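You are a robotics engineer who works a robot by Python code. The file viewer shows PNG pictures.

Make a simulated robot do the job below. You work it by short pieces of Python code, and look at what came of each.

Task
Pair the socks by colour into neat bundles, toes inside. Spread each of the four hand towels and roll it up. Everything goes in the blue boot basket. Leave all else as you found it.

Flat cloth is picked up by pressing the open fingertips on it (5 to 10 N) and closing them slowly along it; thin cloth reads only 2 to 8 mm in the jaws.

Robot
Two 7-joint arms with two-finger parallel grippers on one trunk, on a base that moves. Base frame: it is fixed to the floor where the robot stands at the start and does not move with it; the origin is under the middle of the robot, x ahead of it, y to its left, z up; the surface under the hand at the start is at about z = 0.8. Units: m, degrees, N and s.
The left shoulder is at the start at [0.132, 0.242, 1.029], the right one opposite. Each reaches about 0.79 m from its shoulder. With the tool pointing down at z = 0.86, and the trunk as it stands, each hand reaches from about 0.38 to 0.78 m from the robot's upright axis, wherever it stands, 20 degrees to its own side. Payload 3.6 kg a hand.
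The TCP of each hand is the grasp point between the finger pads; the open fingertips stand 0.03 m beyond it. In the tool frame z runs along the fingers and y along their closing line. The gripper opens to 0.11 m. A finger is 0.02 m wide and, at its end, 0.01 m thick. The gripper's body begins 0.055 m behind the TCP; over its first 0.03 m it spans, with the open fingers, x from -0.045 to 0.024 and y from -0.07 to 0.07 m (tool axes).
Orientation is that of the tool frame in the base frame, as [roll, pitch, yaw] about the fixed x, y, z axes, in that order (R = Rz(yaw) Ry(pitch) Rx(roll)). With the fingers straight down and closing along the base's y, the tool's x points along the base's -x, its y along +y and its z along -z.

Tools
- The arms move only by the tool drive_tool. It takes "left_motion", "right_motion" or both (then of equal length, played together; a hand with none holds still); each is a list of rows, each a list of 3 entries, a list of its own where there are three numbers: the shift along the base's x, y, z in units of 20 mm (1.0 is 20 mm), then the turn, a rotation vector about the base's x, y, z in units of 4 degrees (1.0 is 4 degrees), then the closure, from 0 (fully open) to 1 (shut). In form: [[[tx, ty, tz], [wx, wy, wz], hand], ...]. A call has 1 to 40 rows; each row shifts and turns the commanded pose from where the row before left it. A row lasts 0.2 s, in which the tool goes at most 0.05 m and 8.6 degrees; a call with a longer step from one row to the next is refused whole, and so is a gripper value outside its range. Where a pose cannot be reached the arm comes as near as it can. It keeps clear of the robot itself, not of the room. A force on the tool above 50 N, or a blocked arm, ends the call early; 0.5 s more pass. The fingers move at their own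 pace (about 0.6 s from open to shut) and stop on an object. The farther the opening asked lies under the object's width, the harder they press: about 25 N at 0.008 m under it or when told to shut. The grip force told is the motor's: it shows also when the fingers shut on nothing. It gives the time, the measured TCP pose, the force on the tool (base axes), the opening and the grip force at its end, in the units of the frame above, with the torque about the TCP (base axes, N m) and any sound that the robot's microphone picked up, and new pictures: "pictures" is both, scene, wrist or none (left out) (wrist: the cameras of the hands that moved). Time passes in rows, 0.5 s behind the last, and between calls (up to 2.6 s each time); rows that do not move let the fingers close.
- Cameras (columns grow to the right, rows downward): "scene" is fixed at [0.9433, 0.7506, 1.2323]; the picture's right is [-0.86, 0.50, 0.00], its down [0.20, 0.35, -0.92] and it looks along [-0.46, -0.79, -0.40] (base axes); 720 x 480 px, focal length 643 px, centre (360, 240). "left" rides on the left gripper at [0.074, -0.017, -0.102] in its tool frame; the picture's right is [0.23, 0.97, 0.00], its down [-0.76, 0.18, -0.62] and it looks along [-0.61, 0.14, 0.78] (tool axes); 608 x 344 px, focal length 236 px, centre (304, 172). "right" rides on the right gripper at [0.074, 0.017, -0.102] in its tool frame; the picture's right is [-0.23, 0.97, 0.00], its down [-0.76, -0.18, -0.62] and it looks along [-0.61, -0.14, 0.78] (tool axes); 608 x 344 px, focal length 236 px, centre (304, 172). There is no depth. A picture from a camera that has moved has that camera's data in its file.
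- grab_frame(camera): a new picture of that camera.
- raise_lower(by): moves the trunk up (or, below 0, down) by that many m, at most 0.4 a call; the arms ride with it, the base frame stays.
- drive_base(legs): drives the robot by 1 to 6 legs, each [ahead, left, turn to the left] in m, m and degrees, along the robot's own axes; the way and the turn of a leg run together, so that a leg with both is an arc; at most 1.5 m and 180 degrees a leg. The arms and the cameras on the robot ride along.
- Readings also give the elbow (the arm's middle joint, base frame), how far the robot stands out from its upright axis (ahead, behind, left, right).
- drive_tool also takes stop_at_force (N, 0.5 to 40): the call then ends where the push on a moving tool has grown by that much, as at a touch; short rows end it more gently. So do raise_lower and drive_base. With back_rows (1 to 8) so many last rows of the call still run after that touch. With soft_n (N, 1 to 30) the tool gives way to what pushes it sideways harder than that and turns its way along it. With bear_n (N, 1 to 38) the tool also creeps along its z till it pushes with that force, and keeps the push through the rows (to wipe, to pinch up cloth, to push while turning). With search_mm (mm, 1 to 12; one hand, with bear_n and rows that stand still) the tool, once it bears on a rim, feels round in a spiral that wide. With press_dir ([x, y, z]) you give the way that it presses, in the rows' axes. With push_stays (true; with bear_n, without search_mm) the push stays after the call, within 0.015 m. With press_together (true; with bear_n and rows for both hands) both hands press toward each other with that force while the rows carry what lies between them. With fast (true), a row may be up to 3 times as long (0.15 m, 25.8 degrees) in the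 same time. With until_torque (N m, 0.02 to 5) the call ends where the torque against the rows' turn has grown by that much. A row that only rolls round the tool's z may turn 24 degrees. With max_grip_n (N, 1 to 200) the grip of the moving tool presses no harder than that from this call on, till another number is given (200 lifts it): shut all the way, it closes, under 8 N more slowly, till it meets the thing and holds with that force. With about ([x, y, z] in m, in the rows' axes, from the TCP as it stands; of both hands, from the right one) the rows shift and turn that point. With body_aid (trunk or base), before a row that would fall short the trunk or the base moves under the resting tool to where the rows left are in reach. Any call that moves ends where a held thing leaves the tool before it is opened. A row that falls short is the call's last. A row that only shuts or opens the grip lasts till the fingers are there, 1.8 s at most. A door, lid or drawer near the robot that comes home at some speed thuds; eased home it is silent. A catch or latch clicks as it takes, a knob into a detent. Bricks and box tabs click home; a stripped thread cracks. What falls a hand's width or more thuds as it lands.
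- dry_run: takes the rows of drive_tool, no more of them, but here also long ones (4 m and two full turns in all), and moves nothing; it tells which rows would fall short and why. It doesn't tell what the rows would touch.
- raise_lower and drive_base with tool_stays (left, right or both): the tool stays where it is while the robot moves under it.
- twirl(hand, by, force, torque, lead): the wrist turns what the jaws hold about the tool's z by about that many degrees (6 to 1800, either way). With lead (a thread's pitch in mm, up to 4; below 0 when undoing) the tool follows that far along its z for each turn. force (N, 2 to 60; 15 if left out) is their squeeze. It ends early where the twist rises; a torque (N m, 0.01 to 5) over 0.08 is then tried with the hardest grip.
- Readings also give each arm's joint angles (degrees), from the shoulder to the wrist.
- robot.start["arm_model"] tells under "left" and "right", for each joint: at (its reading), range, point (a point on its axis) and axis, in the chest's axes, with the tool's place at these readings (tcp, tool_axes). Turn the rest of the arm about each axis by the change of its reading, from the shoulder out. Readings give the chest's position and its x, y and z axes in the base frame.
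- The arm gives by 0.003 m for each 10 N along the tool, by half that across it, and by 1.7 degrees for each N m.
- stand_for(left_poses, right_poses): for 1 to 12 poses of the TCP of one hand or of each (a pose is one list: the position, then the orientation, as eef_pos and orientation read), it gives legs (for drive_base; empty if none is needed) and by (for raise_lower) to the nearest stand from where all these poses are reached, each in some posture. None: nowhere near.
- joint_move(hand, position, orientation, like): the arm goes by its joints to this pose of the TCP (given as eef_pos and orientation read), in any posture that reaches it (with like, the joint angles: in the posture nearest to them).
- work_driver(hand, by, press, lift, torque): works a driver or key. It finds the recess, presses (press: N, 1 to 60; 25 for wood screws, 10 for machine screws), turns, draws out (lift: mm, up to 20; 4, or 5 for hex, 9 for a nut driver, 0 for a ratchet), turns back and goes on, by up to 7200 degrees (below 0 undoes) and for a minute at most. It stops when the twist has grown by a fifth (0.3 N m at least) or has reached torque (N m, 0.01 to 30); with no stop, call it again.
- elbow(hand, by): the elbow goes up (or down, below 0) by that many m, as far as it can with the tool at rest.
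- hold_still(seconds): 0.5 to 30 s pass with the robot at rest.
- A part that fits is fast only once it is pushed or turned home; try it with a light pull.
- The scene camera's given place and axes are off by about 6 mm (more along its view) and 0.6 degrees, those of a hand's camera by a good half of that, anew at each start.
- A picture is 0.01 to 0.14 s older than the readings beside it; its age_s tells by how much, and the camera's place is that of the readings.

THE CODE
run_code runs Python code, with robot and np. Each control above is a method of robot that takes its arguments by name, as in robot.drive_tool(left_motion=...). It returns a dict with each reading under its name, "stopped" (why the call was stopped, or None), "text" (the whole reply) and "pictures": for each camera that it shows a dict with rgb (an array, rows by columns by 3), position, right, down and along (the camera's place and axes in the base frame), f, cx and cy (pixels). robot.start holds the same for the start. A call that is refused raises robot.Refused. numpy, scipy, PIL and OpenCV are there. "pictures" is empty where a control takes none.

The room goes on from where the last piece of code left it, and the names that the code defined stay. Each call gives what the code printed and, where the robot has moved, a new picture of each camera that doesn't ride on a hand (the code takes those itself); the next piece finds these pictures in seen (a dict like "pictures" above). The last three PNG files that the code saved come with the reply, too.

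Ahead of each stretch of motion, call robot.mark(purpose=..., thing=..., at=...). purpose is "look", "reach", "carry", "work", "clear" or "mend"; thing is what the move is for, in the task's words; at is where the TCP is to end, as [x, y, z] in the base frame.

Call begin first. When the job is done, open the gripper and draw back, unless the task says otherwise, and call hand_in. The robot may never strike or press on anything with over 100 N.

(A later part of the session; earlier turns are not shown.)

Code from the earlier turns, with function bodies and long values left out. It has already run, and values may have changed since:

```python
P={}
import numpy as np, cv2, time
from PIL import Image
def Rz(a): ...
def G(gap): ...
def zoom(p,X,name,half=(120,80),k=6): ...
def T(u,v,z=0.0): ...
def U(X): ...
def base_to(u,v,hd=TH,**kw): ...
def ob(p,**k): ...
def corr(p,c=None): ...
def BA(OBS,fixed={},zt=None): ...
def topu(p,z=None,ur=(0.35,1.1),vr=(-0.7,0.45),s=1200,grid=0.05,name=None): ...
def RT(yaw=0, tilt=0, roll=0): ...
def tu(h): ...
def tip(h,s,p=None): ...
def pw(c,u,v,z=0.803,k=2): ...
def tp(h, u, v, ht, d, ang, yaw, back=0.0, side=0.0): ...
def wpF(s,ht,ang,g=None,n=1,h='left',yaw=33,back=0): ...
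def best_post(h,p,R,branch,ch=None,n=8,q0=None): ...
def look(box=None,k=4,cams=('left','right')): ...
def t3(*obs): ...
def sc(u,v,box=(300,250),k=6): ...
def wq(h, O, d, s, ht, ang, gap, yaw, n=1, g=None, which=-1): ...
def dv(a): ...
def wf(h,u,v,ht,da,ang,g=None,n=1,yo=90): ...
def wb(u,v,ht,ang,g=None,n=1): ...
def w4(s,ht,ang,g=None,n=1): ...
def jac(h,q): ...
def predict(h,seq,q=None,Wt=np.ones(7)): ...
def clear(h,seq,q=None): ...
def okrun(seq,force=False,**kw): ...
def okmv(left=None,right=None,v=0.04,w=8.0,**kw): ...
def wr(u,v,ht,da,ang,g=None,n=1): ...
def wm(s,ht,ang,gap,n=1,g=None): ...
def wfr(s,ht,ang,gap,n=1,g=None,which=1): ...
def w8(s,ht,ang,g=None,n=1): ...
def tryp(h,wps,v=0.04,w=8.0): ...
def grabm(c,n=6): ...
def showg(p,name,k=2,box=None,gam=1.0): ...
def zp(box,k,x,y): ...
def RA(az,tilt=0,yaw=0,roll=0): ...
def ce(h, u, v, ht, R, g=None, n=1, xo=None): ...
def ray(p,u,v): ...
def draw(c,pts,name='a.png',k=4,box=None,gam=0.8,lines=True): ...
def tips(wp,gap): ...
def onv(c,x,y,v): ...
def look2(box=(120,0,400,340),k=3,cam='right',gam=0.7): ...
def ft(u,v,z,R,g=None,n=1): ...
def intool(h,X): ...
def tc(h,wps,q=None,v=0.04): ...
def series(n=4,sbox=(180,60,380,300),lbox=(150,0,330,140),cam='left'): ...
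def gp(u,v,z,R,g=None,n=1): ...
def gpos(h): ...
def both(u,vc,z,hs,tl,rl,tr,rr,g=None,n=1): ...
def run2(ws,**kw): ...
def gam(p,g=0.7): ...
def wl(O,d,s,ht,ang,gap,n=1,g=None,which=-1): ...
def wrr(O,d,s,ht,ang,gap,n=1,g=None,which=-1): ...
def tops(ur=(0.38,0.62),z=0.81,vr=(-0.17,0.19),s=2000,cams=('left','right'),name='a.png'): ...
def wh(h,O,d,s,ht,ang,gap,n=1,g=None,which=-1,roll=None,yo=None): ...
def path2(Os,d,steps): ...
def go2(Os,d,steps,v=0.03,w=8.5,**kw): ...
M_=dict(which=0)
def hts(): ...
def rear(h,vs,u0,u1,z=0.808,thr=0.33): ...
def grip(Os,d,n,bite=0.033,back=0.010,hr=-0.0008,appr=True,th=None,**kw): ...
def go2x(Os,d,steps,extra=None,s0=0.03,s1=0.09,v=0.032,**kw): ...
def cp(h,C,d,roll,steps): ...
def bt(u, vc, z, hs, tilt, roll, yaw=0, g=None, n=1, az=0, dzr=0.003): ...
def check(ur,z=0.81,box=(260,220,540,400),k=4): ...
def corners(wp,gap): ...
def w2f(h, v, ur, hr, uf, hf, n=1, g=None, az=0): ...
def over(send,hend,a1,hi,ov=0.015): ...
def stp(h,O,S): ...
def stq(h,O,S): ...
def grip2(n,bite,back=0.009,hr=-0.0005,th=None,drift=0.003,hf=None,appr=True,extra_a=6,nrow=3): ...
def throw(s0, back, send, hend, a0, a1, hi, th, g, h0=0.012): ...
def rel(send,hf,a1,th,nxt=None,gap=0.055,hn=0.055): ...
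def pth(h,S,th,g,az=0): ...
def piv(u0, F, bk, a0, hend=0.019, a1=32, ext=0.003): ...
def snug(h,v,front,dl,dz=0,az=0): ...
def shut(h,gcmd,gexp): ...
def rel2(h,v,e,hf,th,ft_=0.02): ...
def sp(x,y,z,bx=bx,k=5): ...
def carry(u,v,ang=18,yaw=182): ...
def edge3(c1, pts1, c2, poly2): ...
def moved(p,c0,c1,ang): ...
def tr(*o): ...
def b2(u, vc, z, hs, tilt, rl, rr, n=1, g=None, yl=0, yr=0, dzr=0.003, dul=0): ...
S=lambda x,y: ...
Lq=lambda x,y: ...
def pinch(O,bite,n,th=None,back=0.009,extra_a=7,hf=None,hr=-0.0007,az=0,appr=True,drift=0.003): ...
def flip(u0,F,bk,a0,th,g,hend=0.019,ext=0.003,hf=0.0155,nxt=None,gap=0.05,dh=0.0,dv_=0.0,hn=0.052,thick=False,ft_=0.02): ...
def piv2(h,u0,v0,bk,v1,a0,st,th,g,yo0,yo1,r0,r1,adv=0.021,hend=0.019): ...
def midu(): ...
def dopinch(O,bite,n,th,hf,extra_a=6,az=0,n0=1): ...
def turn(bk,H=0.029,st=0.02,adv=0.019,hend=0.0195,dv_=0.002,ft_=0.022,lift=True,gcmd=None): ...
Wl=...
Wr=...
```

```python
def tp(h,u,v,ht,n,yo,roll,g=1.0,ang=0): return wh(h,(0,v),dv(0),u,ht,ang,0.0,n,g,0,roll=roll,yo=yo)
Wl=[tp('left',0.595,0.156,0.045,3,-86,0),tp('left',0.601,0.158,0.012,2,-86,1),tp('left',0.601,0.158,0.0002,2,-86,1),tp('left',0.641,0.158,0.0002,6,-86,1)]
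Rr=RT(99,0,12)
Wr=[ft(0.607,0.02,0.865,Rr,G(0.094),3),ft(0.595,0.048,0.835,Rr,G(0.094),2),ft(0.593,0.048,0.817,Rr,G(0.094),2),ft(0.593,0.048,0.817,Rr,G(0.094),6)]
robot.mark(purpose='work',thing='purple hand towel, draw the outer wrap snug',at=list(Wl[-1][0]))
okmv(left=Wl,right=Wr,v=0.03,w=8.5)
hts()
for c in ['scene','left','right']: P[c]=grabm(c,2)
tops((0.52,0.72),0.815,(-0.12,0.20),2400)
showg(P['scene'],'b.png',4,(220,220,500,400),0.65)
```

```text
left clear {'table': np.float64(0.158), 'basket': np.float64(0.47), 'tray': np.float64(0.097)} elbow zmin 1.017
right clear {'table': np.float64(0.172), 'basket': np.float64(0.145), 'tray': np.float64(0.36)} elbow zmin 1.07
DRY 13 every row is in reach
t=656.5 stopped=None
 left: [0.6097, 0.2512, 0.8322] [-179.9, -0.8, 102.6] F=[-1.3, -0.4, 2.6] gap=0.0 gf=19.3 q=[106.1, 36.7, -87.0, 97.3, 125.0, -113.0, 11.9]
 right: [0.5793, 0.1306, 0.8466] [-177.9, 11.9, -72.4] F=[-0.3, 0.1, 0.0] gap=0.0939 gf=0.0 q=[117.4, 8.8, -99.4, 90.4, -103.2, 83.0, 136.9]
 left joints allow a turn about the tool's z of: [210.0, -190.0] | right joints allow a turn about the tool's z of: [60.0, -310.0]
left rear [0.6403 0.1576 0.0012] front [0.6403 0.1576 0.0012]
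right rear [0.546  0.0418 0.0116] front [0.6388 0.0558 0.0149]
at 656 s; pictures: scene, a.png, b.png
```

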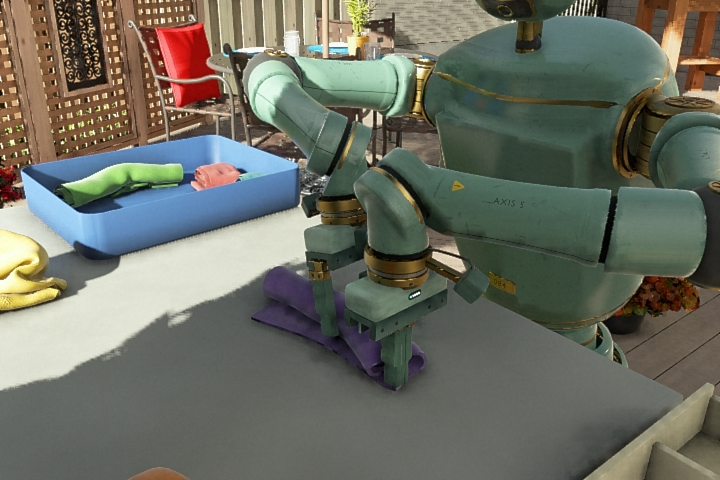

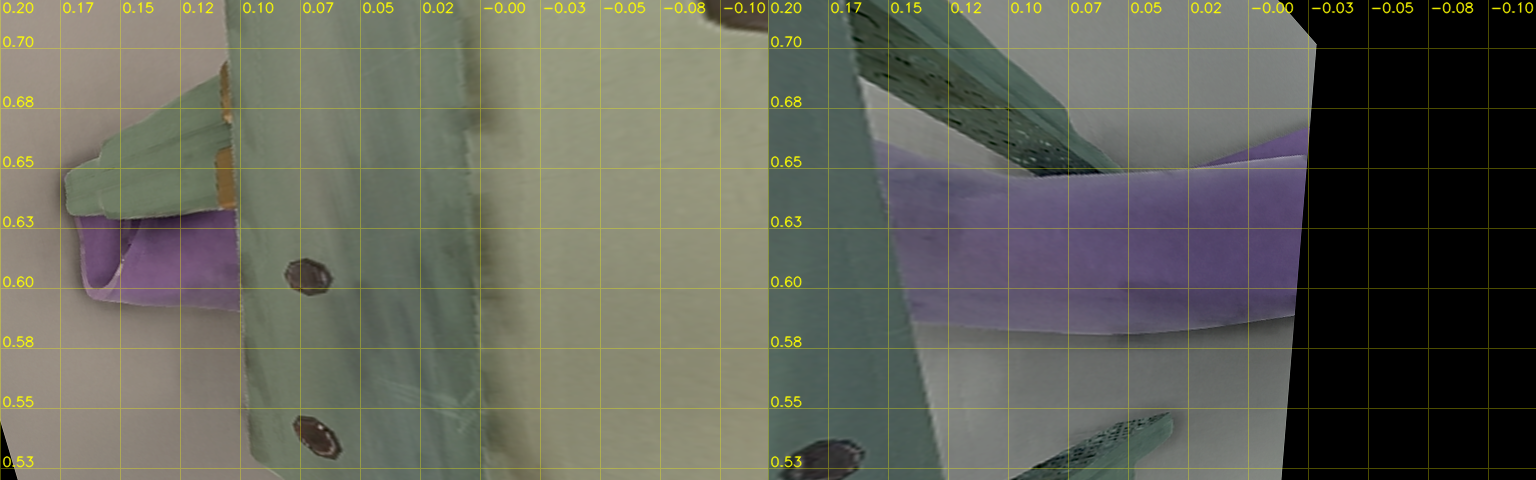

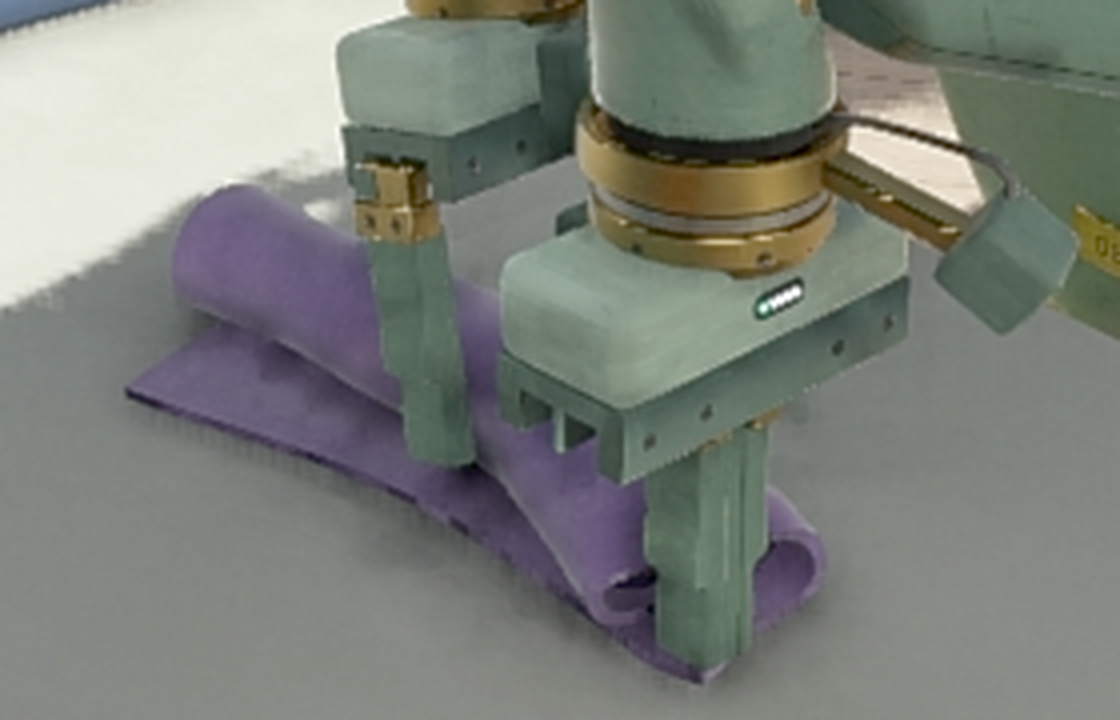

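```python
Rr=RT(95,0,24)
Wr=[ft(0.604,0.084,0.821,Rr,G(0.094),4),ft(0.574,0.084,0.821,Rr,G(0.094),5)]
okmv(right=Wr,v=0.03,w=8.5)
hts()
for c in ['scene','left','right']: P[c]=grabm(c,2)
tops((0.52,0.72),0.815,(-0.12,0.20),2400)
showg(P['scene'],'b.png',4,(220,220,500,400),0.65)
```

```text
right clear {'table': np.float64(0.162), 'basket': np.float64(0.124), 'tray': np.float64(0.361)} elbow zmin 1.038
DRY 9 every row is in reach
t=658.6 stopped=None
 right: [0.5576, 0.1565, 0.8489] [-177.7, 23.9, -75.8] F=[0.4, 0.1, 0.5] gap=0.0941 gf=0.4 q=[112.2, 11.4, -94.8, 95.8, -104.2, 72.7, 147.6]
 right joints allow a turn about the tool's z of: [50.0, -320.0]
left rear [0.6406 0.1576 0.0011] front [0.6406 0.1576 0.0011]
right rear [0.5279 0.0797 0.0158] front [0.6216 0.0874 0.0192]
at 659 s; pictures: scene, a.png, b.png
```

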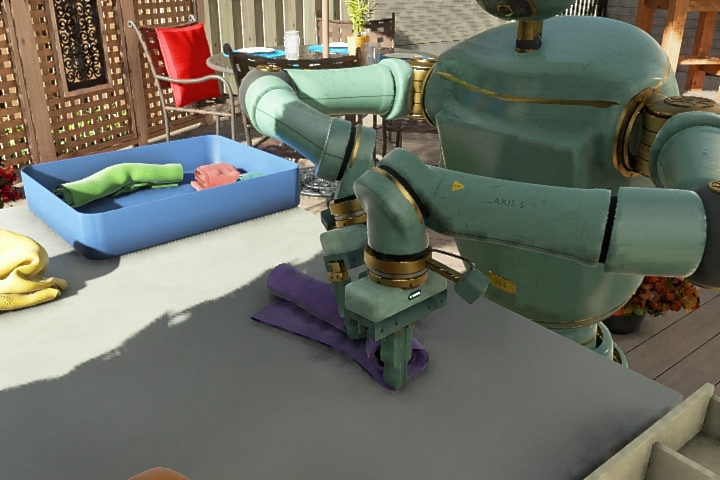

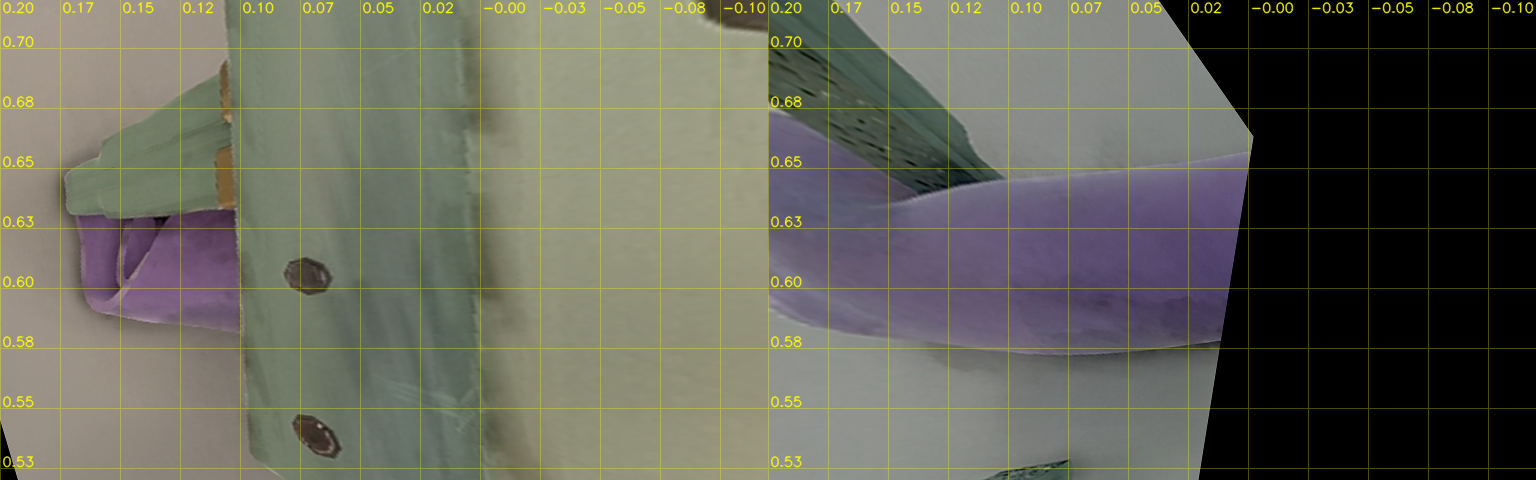

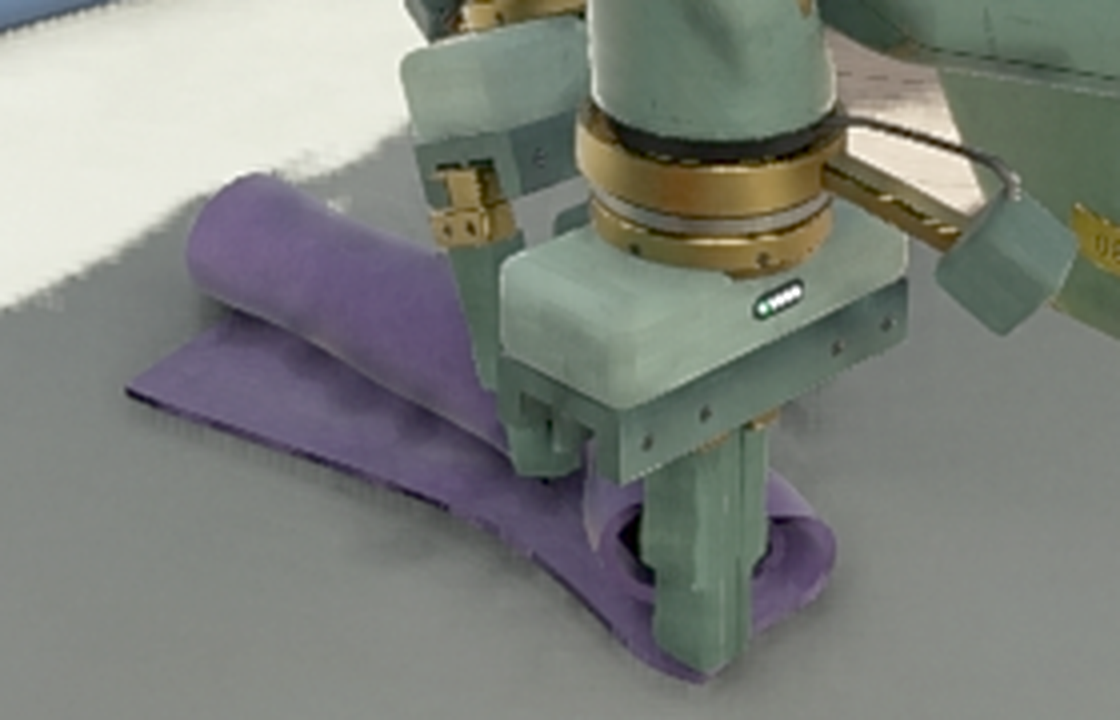

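```python
Wl=[tp('left',0.641,0.16,0.03,2,-86,0),ft(0.63,0.15,0.862,RT(-89,5,0),G(0.04),2)]+path2({'left':(0.58,0.115)},dv(-4),[(0.022,0.060,-13,0.058,4,M_)])['left']
Wr=[ft(0.585,0.068,0.848,RT(96,0,22),G(0.094),2),ft(0.595,0.025,0.872,RT(98,4,12),G(0.08),2)]+path2({'right':(0.582,-0.045)},dv(10),[(0.02,0.060,-13,0.058,4,M_)])['right']
okmv(left=Wl,right=Wr,v=0.03,w=8.5)
for c in ['scene','left','right']: P[c]=grabm(c,2)
tops((0.52,0.72),0.818,(-0.12,0.20),2400)
showg(P['scene'],'b.png',4,(220,220,500,400),0.65)
```

```text
left clear {'table': np.float64(0.164), 'basket': np.float64(0.467), 'tray': np.float64(0.103)} elbow zmin 1.023
right clear {'table': np.float64(0.177), 'basket': np.float64(0.132), 'tray': np.float64(0.373)} elbow zmin 1.054
DRY 8 every row is in reach
t=660.9 stopped=None
 left: [0.5717, 0.2019, 0.8896] [166.9, 0.2, 95.5] F=[0.0, 0.0, 0.1] gap=0.058 gf=0.2 q=[112.8, 37.1, -85.5, 116.2, 119.8, -111.6, 22.3]
 right: [0.5947, 0.0467, 0.8927] [-167.0, -0.7, -69.7] F=[0.1, 0.0, 0.3] gap=0.0575 gf=0.1 q=[130.4, 18.4, -105.0, 106.2, -110.8, 88.1, 138.3]
 left joints allow a turn about the tool's z of: [220.0, -180.0] | right joints allow a turn about the tool's z of: [60.0, -310.0]
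at 661 s; pictures: scene, a.png, b.png
```

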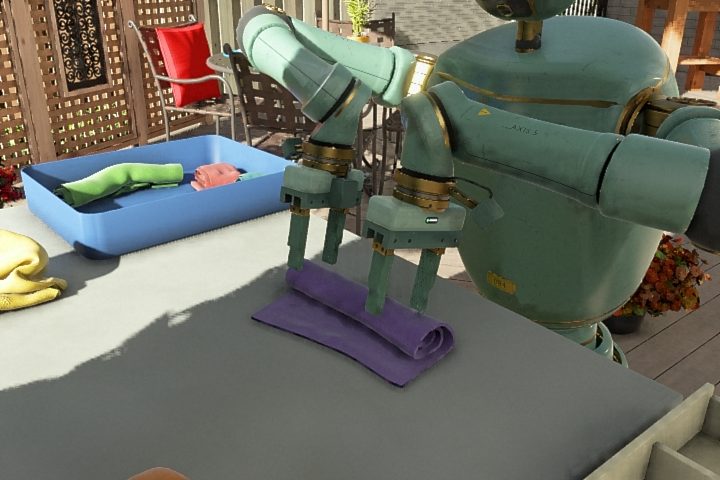

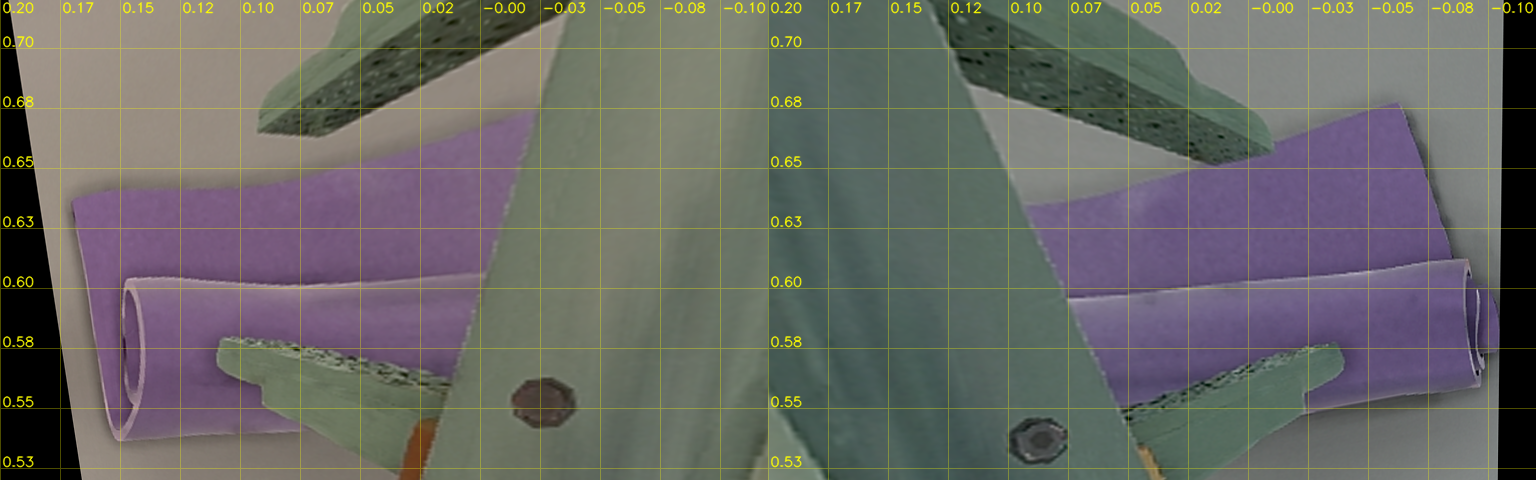

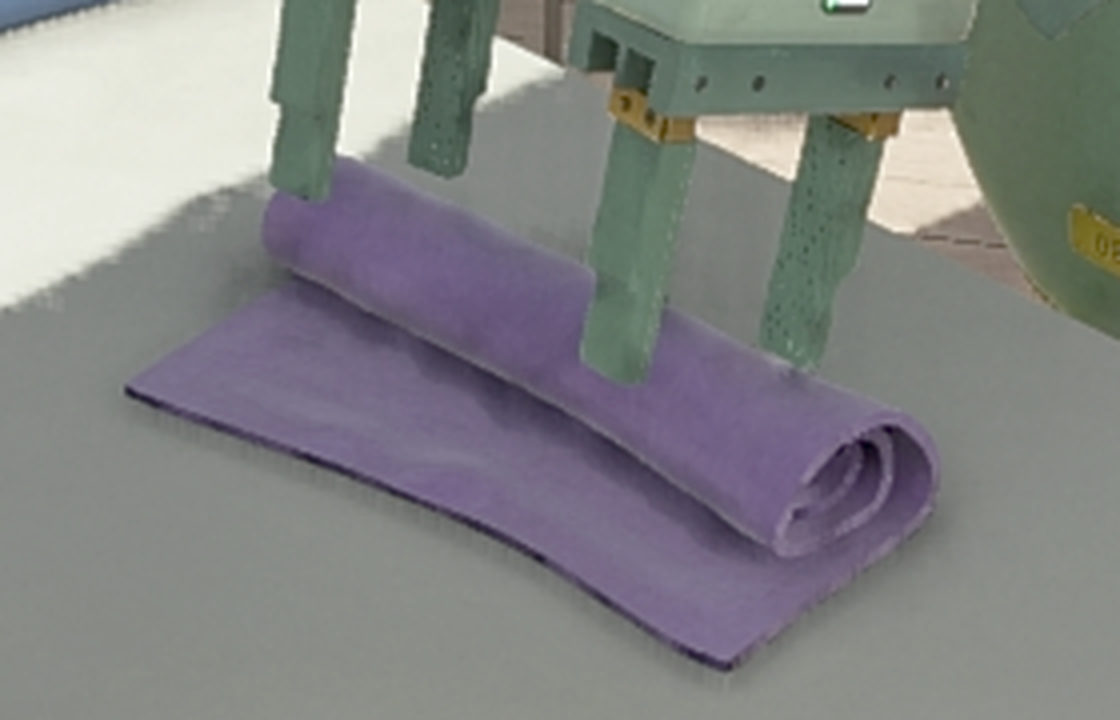

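```python
VV={'left':0.112,'right':-0.054}; ROLL={'left':0,'right':0}; YO={'left':-87,'right':96}
robot.mark(purpose='work',thing='purple hand towel, last half turn',at=list(T(0.58,-0.054,0.85)))
gs=dopinch({'left':0.539,'right':0.555},{'left':0.051,'right':0.041},6,0.019,0.0148,n0=3)
check((0.50,0.70),0.815,box=(220,220,500,400))
```

```text
left clear {'table': np.float64(0.157), 'basket': np.float64(0.442), 'tray': np.float64(0.1)} elbow zmin 1.02
right clear {'table': np.float64(0.156), 'basket': np.float64(0.153), 'tray': np.float64(0.406)} elbow zmin 1.114
DRY 13 every row is in reach
t=664.4 stopped=None
 left: [0.5433, 0.1952, 0.8415] [158.8, 1.1, 101.6] F=[-0.4, -2.0, 4.5] gap=0.017 gf=21.0 q=[108.2, 38.3, -91.1, 128.3, 102.6, -108.6, 38.6]
 right: [0.5721, 0.0318, 0.8452] [-156.1, -2.1, -75.6] F=[-0.7, 0.8, 5.9] gap=0.0166 gf=16.9 q=[128.9, 18.1, -111.5, 120.0, -129.7, 85.4, 163.7]
 left joints allow a turn about the tool's z of: [230.0, -130.0] | right joints allow a turn about the tool's z of: [40.0, -350.0]
left rear [0.5693 0.1113 0.0095] front [0.5852 0.1123 0.0156]
right rear [ 0.5751 -0.0548  0.0104] front [ 0.5902 -0.053   0.0172]
[np.float64(0.581), None, None, np.float64(0.584), np.float64(0.583)] [None, np.float64(0.587), np.float64(0.58), np.float64(0.57), np.float64(0.5725)]
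at 664 s; pictures: scene, a.png, b.png, c.png
```

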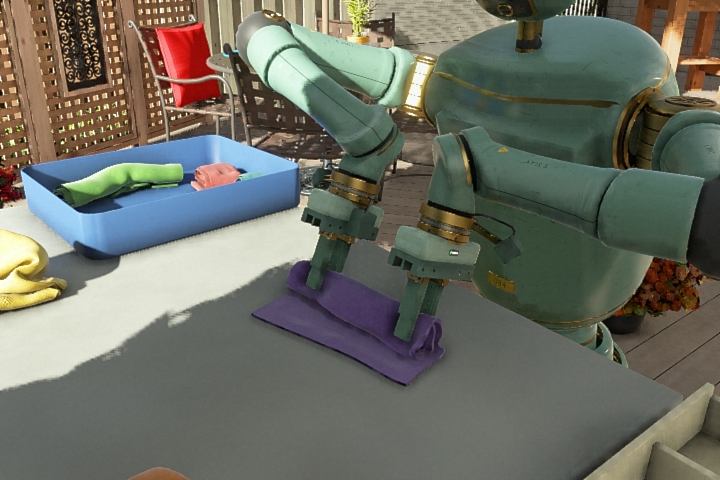

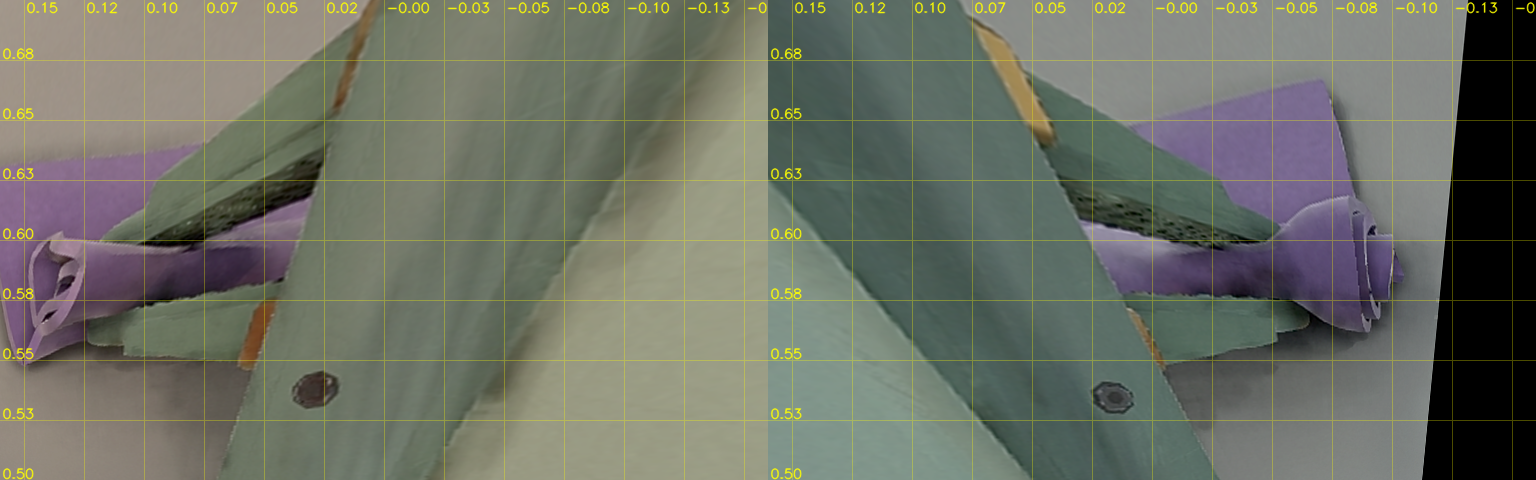

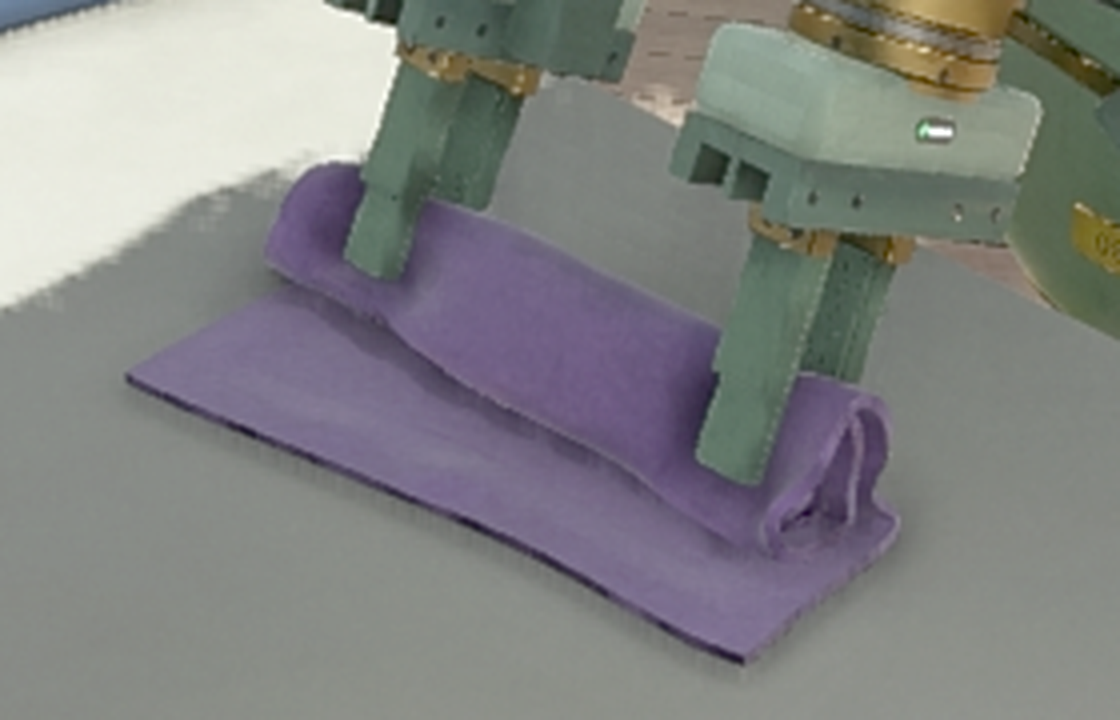

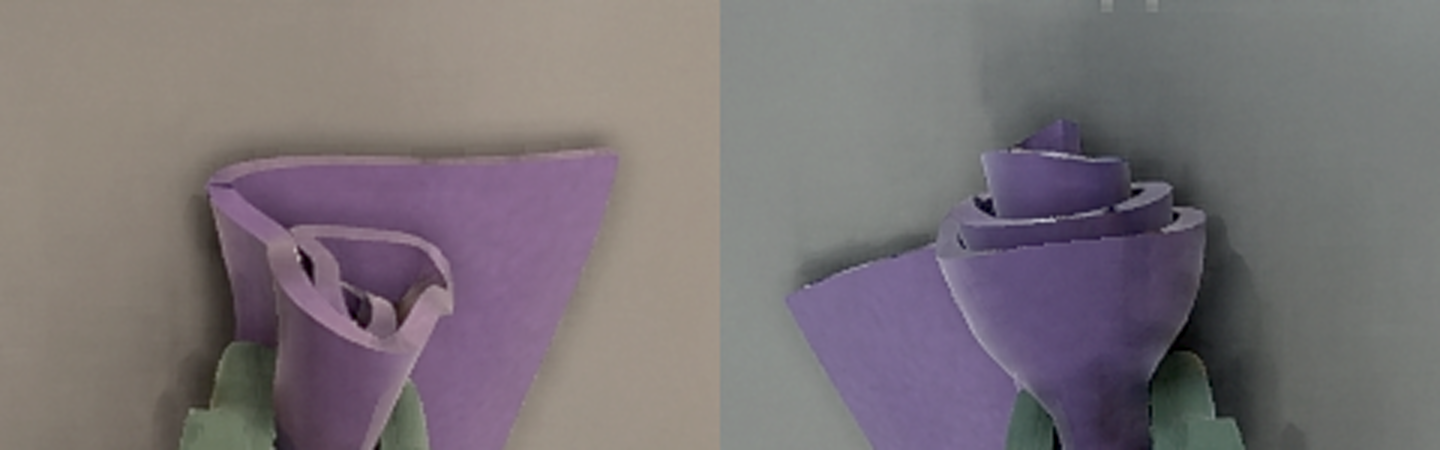

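```python
turn({'left':0.05,'right':0.046},H={'left':0.034,'right':0.033},st=0.028,adv={'left':0.014,'right':0.024},hend=0.024,dv_=0.002,ft_={'left':0.018,'right':0.026},lift=True)
check((0.48,0.67),0.817,box=(230,220,510,400))
```

```text
left clear {'table': np.float64(0.135), 'basket': np.float64(0.438), 'tray': np.float64(0.108)} elbow zmin 1.025
right clear {'table': np.float64(0.155), 'basket': np.float64(0.147), 'tray': np.float64(0.403)} elbow zmin 1.077
DRY 23 every row is in reach
t=669.8 stopped=None
 left: [0.5346, 0.1998, 0.892] [166.6, 0.9, 101.5] F=[-0.1, -0.2, -0.3] gap=0.0521 gf=0.0 q=[115.0, 39.1, -86.8, 124.5, 121.5, -112.2, 35.2]
 right: [0.5805, 0.0386, 0.8929] [-168.1, -1.4, -75.8] F=[0.0, 0.0, 0.5] gap=0.0529 gf=0.1 q=[131.7, 18.3, -105.6, 108.7, -110.1, 89.9, 145.5]
 left joints allow a turn about the tool's z of: [240.0, -170.0] | right joints allow a turn about the tool's z of: [60.0, -320.0]
[np.float64(0.551), np.float64(0.552), np.float64(0.554), np.float64(0.5555), np.float64(0.5605)] [None, None, np.float64(0.5895), np.float64(0.5765), np.float64(0.5745)]
at 670 s; pictures: scene, a.png, b.png, c.png
```

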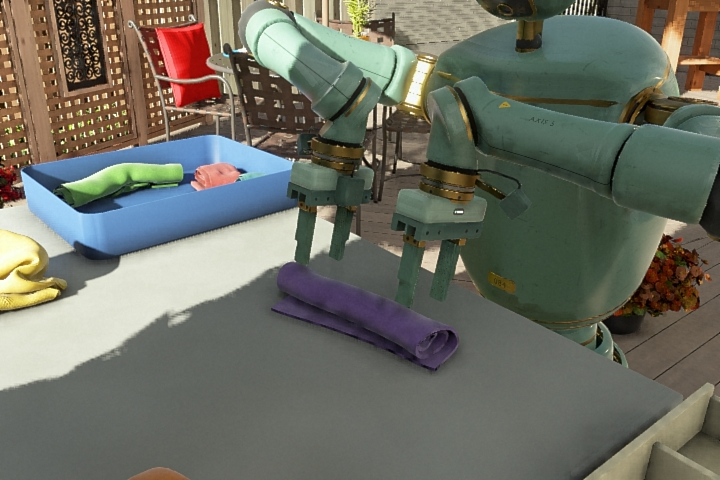

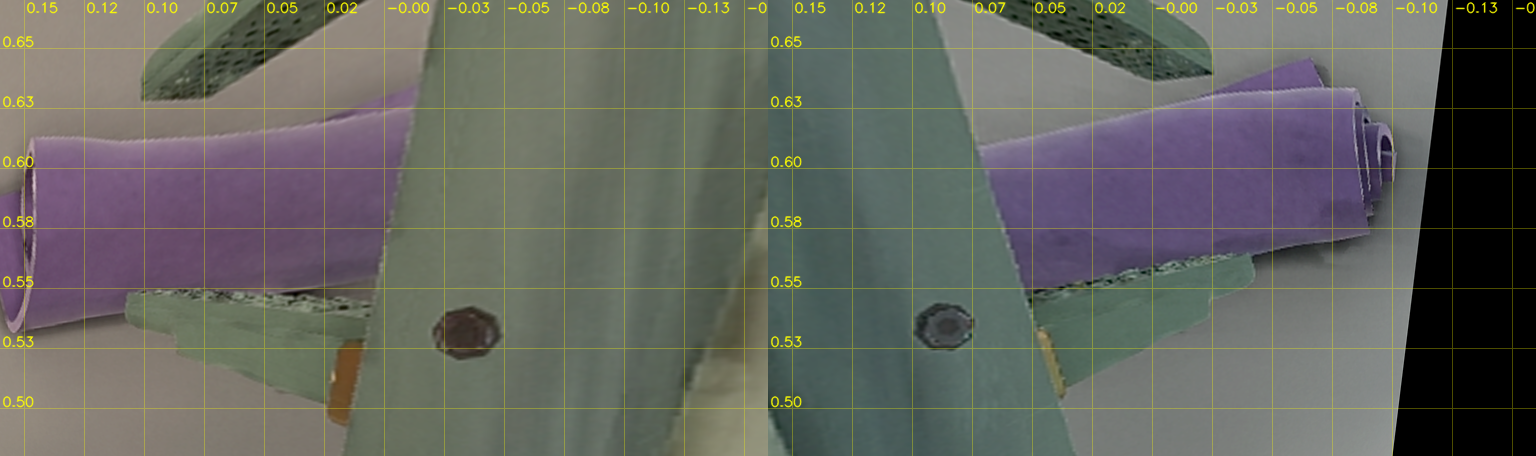

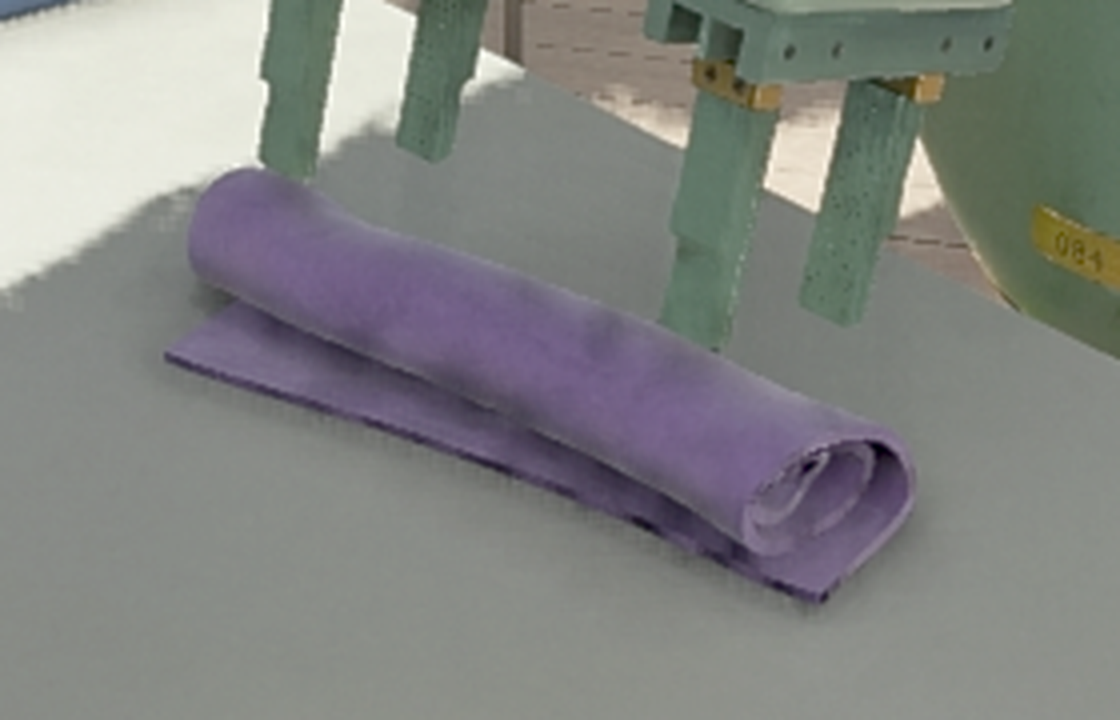

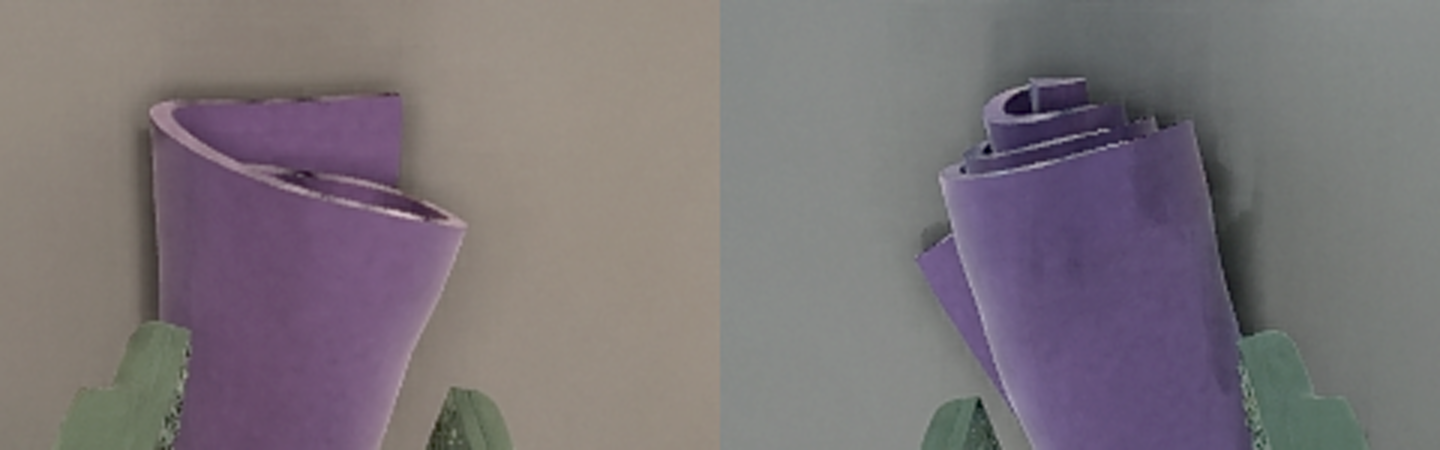

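```python
P['scene']=grabm('scene',6)
showg(P['scene'],'b.png',5,(10,125,310,270),0.8)
Image.fromarray(np.hstack([topu(gam(P['scene'],0.85),z,(0.35,0.88),(-0.78,-0.32),1500,0.05) for z in (0.825,0.873)])).save('a.png')
```

```text
at 670 s; pictures: b.png, a.png
```

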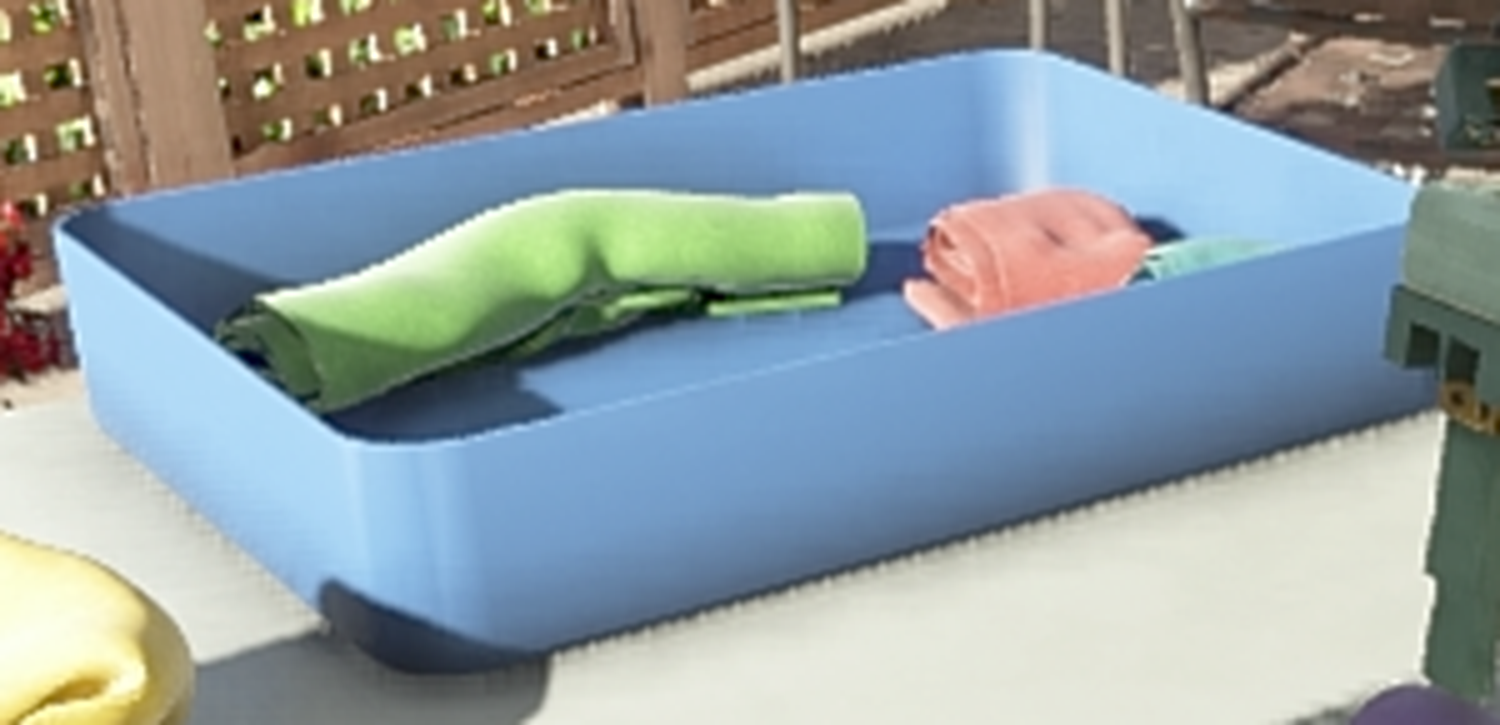

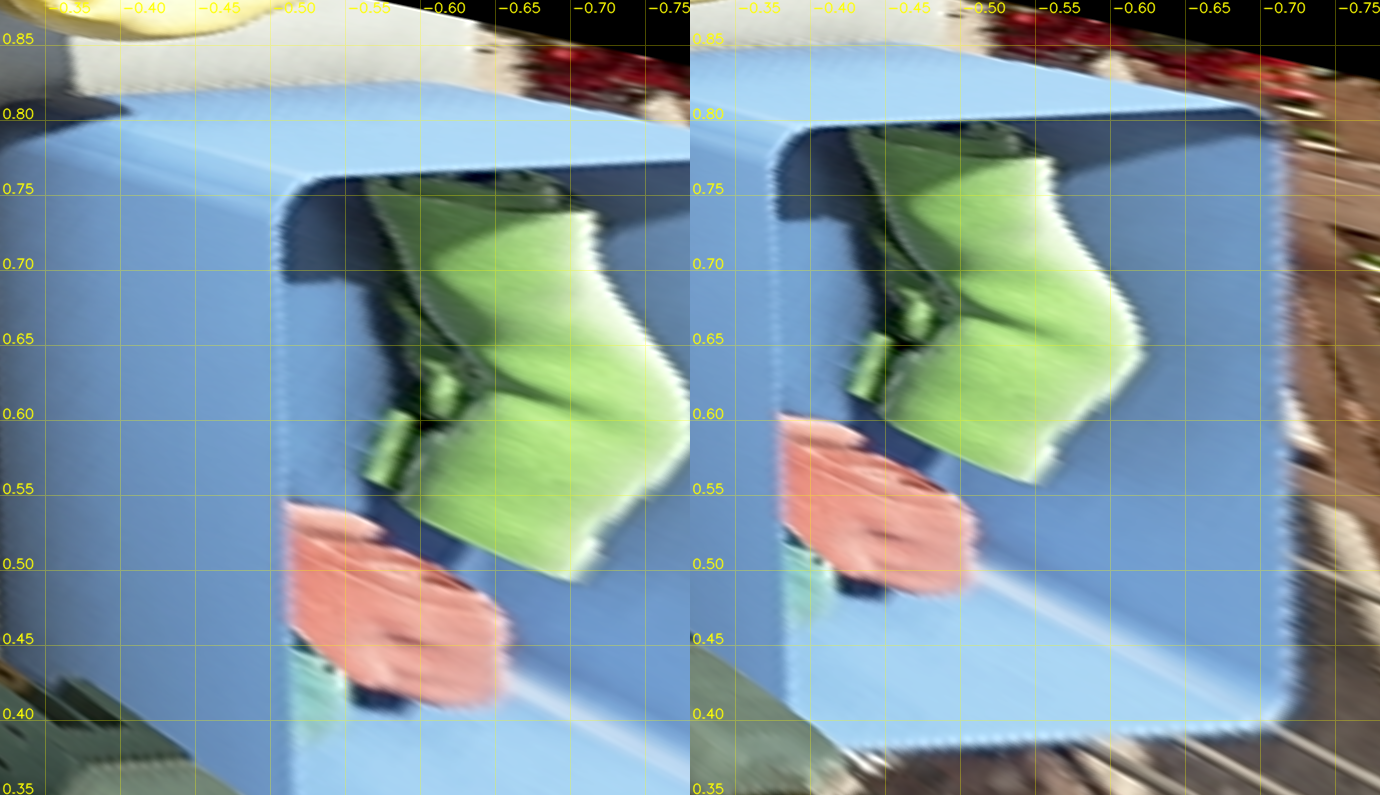

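```python
YO['right']=99; ROLL['right']=0
Wl=[ft(0.56,0.17,0.90,RT(-86,10,-4),G(0.05),3),ft(0.56,0.235,0.95,RT(-86,10,-8),G(0.045),3),ft(0.56,0.25,0.965,RT(-86,10,-8),G(0.045),2)]
Wr=[ft(0.586,0.0,0.872,RT(98,5,0),G(0.085),3),ft(0.585,0.034,0.855,RT(99,0,0),G(0.094),3),ft(0.585,0.034,0.8055,RT(99,0,0),G(0.094),2)]
robot.mark(purpose='reach',thing='purple towel roll',at=list(Wr[-1][0]))
okmv(left=Wl,right=Wr,v=0.03,w=8.5)
okmv(right=[ft(0.585,0.034,0.8052,RT(99,0,0),G(0.03),5),ft(0.585,0.034,0.8055,RT(99,0,0),G(0.021),2)],v=0.03)
hts()
for c in ['scene','left','right']: P[c]=grabm(c,2)
showg(P['scene'],'b.png',4,(220,220,500,400),0.65); showg(P['left'],'a.png',2,None,0.7)
```

```text
left clear {'table': np.float64(0.191), 'basket': np.float64(0.494), 'tray': np.float64(0.135)} elbow zmin 1.06
right clear {'table': np.float64(0.166), 'basket': np.float64(0.162), 'tray': np.float64(0.328)} elbow zmin 1.089
DRY 8 every row is in reach
t=671.8 stopped=None
 left: [0.5118, 0.3348, 0.9949] [170.7, 8.8, 102.6] F=[-0.2, -0.3, -0.4] gap=0.0449 gf=0.1 q=[124.5, 64.0, -77.9, 118.9, 146.3, -120.2, 14.1]
 right: [0.5729, 0.122, 0.835] [-179.9, -0.2, -72.2] F=[-0.4, 0.2, 0.0] gap=0.0939 gf=0.1 q=[122.3, 1.8, -106.7, 86.5, -101.4, 89.7, 134.8]
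 left joints allow a turn about the tool's z of: [210.0, -180.0] | right joints allow a turn about the tool's z of: [40.0, -300.0]
right clear {'table': np.float64(0.165), 'basket': np.float64(0.162), 'tray': np.float64(0.327)} elbow zmin 1.091
DRY 7 every row is in reach
t=673.6 stopped=None
 right: [0.5739, 0.1198, 0.8361] [179.8, 0.0, -72.2] F=[-0.4, 0.7, 0.4] gap=0.0239 gf=12.1 q=[122.3, 2.2, -106.6, 86.5, -101.2, 89.8, 134.3]
 right joints allow a turn about the tool's z of: [40.0, -300.0]
left rear [0.5391 0.248  0.1606] front [0.5832 0.2522 0.1677]
right rear [0.5735 0.0307 0.0021] front [0.5971 0.0345 0.0021]
at 674 s; pictures: scene, b.png, a.png
```

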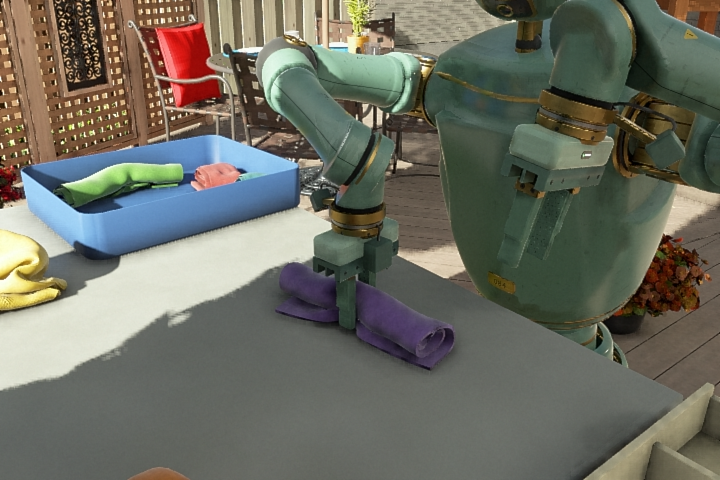

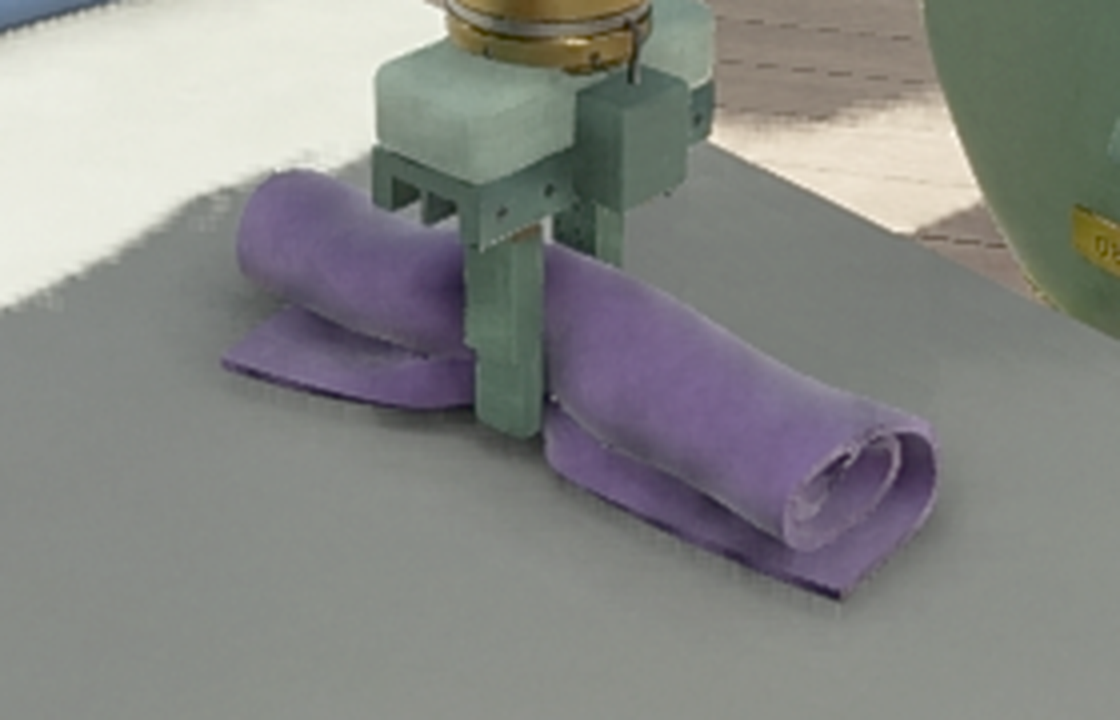

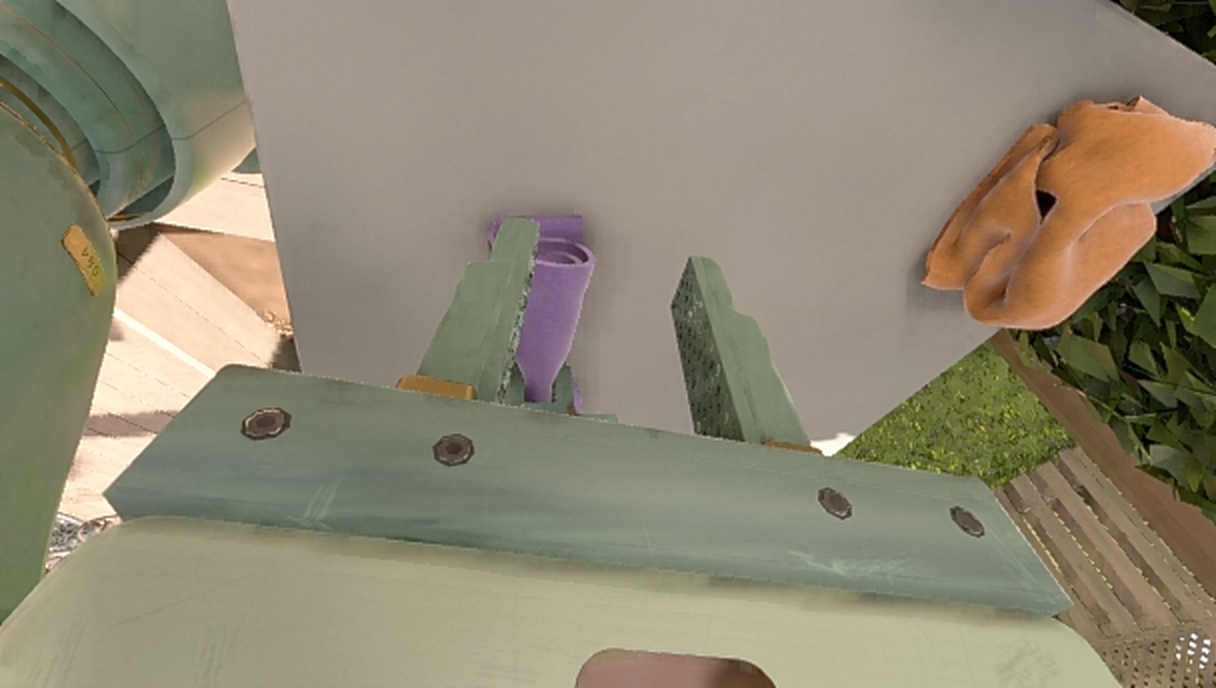

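```python
Wr=[ft(0.583,0.02,0.87,RT(100,0,0),None,3),ft(0.58,-0.07,0.94,RT(109,0,0),None,4),ft(0.595,-0.20,0.97,RT(127,0,0),None,4),ft(0.63,-0.37,0.975,Rz(65)*RT(90,-4,0),None,5),ft(0.655,-0.49,0.955,Rz(88)*RT(90,-8,0),None,4)]
robot.mark(purpose='carry',thing='purple towel roll',at=list(T(0.66,-0.565,0.85)))
okmv(right=Wr,v=0.04)
for c in ['scene','right']: P[c]=grabm(c,2)
showg(P['scene'],'b.png',4,(0,40,340,280),0.8); showg(P['right'],'c.png',2,None,0.8)
Image.fromarray(topu(gam(P['right'],0.85),0.825,(0.35,0.88),(-0.78,-0.32),1600,0.05)).save('a.png')
```

```text
right clear {'table': np.float64(0.187), 'basket': np.float64(0.166), 'tray': np.float64(0.343)} elbow zmin 1.105
DRY 20 every row is in reach
t=678.1 stopped=None
 right: [0.7204, -0.3826, 0.9839] [171.9, 0.0, 6.5] F=[-0.4, 0.3, -0.4] gap=0.0221 gf=4.6 q=[146.1, 54.6, -122.9, 72.5, -118.8, 120.0, -27.3]
 right joints allow a turn about the tool's z of: [220.0, -140.0]
at 679 s; pictures: scene, b.png, c.png, a.png
```

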